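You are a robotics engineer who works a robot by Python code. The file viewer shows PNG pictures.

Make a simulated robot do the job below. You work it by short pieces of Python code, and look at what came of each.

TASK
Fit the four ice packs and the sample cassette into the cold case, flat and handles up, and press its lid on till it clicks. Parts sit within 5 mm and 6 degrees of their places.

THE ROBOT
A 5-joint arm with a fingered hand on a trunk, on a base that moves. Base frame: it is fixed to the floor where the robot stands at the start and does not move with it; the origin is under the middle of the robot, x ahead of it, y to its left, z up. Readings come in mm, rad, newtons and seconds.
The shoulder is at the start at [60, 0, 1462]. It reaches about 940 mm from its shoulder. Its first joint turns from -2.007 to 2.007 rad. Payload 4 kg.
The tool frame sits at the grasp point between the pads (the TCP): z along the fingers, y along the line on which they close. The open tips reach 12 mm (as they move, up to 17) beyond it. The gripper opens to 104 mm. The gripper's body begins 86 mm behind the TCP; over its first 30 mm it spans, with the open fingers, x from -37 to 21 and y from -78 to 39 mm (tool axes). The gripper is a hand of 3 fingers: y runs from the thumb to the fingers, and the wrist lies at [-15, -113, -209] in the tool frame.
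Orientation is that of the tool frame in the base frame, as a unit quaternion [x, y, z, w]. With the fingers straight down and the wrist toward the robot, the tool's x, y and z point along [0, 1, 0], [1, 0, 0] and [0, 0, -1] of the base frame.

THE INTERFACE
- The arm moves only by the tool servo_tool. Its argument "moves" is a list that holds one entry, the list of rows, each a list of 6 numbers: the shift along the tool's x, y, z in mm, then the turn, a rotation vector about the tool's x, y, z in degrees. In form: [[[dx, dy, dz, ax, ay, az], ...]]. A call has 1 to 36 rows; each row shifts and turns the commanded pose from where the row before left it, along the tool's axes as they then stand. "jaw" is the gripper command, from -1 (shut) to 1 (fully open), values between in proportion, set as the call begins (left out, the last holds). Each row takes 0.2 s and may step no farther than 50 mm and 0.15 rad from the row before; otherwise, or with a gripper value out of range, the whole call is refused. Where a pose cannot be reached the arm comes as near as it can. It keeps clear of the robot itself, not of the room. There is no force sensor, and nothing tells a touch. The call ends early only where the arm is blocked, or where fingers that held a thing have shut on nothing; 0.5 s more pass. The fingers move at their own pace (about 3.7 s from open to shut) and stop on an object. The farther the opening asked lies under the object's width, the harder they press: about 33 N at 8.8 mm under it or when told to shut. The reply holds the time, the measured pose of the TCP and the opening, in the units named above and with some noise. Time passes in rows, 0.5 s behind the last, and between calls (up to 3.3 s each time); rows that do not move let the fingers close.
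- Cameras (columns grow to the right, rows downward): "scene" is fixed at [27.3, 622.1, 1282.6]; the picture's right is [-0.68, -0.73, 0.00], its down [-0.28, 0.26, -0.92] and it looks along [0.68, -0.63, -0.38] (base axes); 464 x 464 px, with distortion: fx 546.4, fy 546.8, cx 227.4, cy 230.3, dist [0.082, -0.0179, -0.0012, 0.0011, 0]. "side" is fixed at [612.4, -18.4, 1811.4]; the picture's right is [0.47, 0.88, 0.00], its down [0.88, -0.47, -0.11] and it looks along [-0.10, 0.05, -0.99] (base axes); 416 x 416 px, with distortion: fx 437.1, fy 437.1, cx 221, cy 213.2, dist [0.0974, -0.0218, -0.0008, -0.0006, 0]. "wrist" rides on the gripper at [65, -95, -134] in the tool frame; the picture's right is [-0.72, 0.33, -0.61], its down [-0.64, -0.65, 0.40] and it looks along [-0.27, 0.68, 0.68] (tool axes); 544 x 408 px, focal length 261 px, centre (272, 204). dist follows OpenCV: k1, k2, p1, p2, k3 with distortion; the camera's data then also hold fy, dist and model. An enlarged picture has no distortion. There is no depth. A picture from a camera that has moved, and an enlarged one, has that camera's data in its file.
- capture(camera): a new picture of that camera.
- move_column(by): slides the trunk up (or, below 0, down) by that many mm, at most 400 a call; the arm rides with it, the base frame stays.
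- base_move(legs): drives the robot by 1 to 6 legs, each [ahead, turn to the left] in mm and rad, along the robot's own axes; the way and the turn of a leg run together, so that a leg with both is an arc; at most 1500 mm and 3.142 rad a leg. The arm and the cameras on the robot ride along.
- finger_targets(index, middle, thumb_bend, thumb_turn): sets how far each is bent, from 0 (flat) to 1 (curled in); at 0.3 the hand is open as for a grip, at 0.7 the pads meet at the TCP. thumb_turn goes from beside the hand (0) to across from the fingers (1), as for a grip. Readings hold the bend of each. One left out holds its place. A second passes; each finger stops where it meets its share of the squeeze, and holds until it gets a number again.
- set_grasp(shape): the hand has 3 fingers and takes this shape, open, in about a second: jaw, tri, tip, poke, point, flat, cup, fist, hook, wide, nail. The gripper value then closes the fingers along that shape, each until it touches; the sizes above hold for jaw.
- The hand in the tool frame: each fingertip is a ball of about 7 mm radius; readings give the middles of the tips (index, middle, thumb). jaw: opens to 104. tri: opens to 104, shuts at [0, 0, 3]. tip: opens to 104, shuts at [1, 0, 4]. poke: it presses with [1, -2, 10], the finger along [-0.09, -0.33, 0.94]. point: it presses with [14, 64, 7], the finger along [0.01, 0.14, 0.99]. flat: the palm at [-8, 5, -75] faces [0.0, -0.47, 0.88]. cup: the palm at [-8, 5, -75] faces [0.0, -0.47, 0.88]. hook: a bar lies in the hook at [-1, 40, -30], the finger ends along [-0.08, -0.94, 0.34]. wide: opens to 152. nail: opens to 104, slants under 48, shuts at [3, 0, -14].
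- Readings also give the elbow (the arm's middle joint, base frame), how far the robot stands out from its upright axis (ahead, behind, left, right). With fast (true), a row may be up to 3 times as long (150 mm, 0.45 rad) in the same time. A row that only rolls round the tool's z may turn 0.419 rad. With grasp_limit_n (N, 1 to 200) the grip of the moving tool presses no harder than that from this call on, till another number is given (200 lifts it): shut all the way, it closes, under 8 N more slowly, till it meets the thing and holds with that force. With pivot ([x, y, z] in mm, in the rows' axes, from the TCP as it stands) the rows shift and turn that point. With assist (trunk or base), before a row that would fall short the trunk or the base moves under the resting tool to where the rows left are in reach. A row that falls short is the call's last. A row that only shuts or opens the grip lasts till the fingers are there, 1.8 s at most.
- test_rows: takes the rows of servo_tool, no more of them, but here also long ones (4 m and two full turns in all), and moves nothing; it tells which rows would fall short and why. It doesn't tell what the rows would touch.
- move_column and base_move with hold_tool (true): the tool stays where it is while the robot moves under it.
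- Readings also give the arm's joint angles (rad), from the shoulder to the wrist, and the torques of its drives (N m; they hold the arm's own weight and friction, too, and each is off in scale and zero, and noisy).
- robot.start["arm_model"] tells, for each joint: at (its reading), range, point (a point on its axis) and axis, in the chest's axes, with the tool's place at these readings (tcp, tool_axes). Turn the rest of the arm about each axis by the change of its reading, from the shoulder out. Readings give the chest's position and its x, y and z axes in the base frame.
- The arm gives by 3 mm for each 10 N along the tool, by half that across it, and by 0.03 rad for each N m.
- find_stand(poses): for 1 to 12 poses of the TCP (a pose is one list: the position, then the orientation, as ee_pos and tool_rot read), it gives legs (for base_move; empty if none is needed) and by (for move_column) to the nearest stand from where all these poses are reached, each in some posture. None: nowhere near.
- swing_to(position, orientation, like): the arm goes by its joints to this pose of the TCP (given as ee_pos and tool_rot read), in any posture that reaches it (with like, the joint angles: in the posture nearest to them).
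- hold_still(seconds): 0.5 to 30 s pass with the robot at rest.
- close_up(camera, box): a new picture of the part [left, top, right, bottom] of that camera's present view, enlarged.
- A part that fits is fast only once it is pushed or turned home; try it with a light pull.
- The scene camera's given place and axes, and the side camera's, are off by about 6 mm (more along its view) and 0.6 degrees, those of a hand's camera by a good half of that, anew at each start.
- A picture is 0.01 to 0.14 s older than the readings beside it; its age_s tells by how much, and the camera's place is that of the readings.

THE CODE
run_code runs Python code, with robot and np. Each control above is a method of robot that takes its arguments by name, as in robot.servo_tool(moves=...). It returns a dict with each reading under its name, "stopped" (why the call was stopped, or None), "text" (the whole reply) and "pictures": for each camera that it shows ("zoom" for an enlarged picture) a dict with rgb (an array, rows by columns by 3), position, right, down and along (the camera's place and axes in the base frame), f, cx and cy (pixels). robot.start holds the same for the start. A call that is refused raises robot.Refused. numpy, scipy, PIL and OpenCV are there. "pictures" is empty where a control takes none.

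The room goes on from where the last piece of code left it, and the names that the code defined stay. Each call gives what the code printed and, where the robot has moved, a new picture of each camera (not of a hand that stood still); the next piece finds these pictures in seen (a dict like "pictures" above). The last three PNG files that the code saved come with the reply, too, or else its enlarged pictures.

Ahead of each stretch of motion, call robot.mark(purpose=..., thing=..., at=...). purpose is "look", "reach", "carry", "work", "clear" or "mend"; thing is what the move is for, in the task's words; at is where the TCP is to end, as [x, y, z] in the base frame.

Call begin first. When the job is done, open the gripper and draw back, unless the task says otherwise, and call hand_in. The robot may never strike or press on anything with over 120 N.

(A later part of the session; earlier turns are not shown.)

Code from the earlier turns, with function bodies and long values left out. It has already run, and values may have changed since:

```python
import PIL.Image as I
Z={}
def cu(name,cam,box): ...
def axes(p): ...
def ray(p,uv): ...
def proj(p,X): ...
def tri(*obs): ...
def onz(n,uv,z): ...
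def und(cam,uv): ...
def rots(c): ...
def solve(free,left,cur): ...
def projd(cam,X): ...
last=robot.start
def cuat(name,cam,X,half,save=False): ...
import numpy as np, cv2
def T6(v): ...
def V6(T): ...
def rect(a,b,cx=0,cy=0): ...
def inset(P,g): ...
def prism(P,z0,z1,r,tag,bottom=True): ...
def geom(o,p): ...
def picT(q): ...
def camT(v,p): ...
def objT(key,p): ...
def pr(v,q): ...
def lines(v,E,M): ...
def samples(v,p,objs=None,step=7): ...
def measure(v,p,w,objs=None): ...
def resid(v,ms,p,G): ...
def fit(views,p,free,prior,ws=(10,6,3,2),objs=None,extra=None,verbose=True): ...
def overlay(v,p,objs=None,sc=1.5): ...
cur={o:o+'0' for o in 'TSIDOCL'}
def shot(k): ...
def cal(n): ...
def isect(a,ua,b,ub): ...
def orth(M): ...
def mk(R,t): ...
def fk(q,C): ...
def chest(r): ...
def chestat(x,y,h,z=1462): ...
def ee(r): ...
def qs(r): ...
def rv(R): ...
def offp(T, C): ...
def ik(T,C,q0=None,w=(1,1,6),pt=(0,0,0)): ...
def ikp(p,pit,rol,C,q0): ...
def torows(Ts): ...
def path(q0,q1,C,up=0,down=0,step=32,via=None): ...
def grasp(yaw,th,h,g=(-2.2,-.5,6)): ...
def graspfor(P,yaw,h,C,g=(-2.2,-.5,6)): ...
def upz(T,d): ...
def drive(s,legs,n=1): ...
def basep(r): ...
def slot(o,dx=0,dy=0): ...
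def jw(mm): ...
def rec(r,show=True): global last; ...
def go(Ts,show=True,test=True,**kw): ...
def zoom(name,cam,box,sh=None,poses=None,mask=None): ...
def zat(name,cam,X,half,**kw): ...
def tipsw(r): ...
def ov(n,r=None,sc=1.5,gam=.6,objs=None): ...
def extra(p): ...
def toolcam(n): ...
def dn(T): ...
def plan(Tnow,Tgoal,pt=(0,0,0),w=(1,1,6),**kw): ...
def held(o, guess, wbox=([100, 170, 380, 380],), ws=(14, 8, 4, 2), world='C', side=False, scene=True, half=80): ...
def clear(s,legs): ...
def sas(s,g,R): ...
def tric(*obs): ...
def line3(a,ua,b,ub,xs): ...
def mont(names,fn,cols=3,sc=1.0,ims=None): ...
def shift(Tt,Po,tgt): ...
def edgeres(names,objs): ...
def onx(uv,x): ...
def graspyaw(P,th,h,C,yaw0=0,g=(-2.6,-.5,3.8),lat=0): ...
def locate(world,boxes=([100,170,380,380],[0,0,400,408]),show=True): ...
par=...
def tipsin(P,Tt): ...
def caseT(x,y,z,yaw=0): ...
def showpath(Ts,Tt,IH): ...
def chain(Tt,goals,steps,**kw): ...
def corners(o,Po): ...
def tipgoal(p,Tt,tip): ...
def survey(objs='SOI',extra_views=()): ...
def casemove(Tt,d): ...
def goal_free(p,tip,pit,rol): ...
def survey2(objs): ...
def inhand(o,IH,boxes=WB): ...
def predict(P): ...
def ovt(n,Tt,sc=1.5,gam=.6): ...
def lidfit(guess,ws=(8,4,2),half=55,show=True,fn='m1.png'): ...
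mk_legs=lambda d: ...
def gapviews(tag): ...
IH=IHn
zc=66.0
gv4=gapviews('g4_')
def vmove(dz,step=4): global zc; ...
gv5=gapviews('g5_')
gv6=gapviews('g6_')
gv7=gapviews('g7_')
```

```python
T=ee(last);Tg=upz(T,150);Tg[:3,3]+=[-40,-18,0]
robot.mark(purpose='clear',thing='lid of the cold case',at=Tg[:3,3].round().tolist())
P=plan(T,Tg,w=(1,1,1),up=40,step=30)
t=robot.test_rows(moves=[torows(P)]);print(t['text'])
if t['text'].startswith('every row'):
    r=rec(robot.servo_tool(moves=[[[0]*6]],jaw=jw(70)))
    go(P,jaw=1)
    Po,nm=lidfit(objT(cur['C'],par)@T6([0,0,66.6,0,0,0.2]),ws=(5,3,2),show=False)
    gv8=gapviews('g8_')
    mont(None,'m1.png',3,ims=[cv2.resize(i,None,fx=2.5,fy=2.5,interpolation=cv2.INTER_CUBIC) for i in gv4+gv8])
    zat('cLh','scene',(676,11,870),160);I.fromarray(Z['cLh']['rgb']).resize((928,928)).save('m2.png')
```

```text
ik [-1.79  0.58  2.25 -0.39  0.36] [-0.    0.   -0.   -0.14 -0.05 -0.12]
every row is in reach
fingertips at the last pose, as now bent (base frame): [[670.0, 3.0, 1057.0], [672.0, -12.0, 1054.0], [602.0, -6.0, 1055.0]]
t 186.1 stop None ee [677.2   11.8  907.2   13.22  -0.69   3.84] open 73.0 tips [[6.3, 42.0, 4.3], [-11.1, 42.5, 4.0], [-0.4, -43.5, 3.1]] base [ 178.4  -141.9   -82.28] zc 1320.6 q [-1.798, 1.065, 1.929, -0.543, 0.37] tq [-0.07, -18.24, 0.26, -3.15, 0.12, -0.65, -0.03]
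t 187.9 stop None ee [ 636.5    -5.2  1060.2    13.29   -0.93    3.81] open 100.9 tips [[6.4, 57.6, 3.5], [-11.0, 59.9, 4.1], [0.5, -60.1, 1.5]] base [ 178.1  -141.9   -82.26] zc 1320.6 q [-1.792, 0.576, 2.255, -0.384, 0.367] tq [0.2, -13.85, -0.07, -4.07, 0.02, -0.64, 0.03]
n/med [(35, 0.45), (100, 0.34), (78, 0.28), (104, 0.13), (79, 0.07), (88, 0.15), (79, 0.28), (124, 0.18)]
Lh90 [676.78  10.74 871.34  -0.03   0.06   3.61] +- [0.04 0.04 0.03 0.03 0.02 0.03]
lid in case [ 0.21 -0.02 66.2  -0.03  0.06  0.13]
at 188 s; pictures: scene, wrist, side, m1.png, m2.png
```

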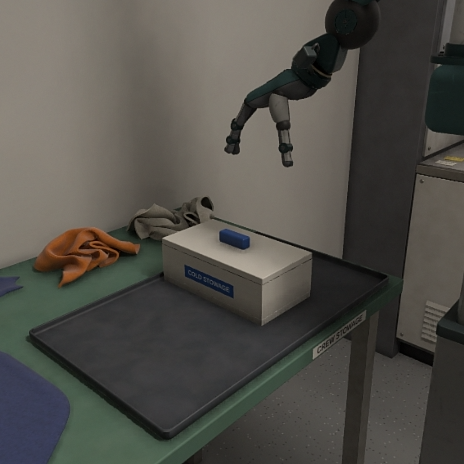

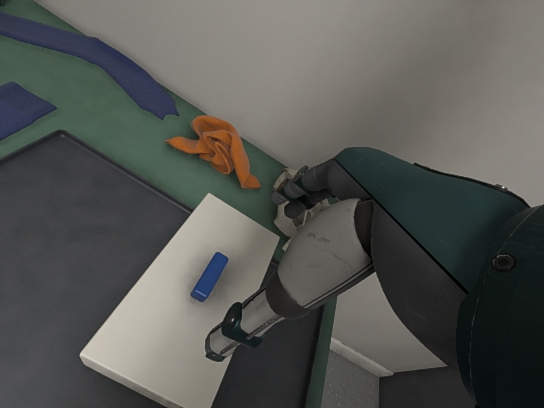

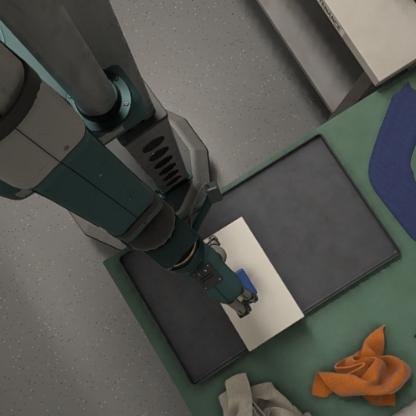

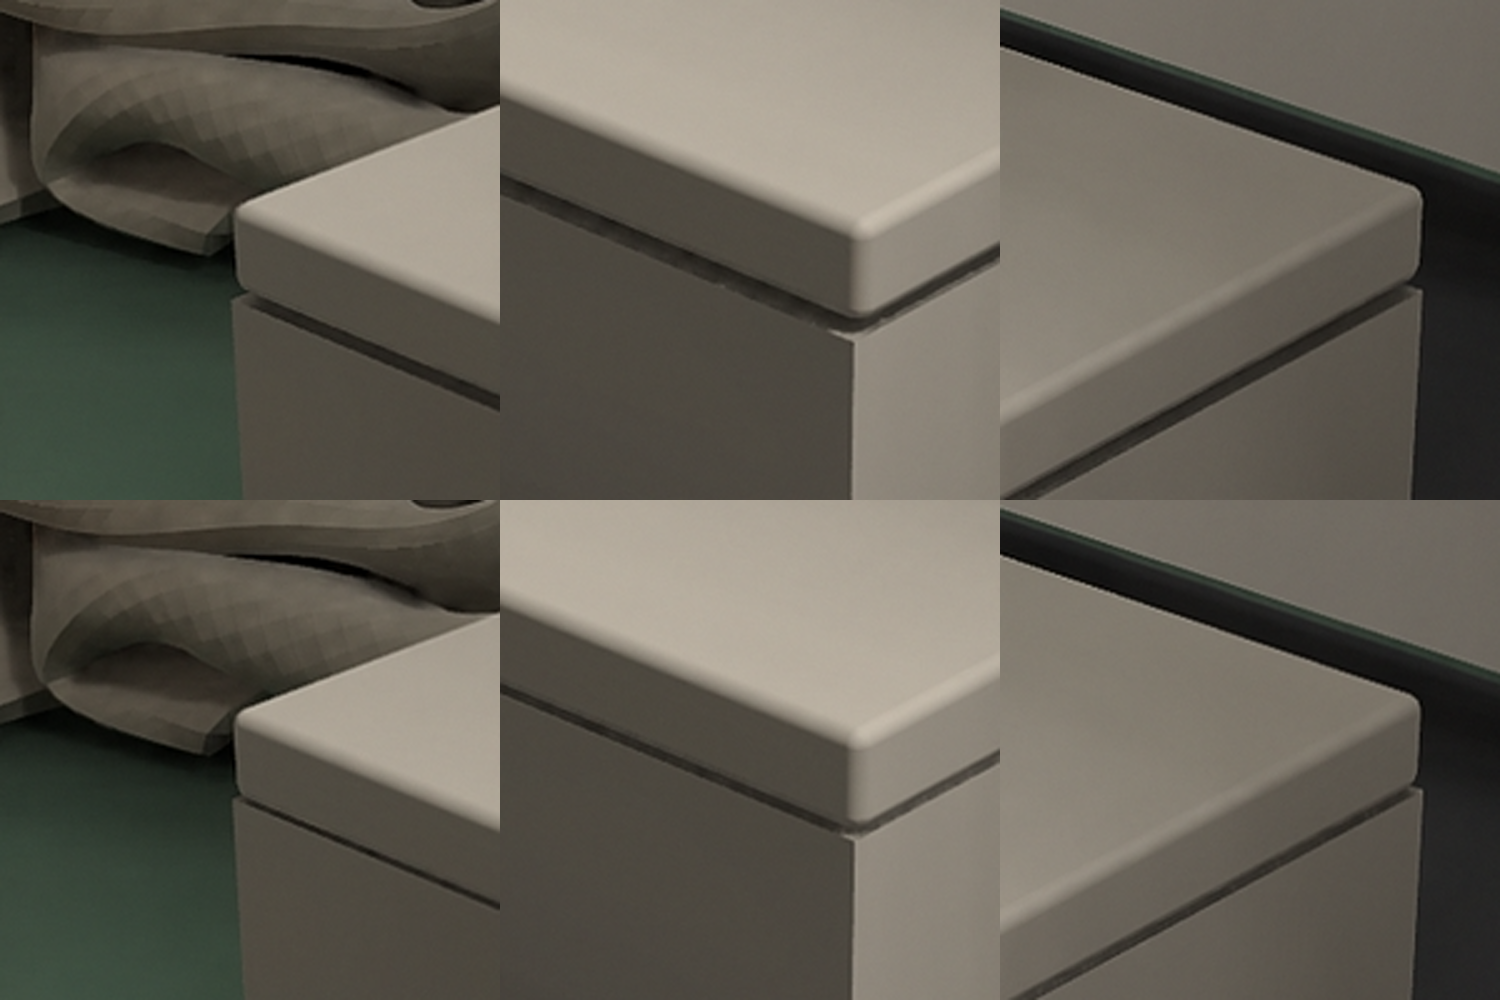

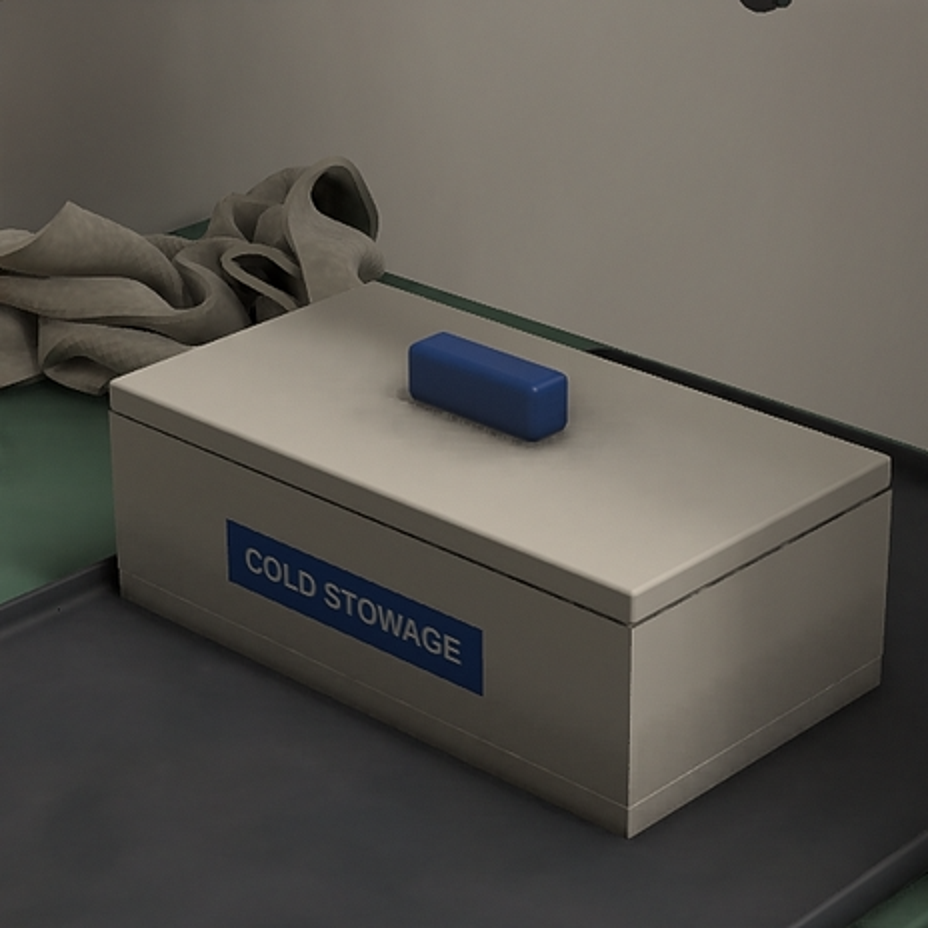

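Request:
hand_in()

```text
Handed in.
```

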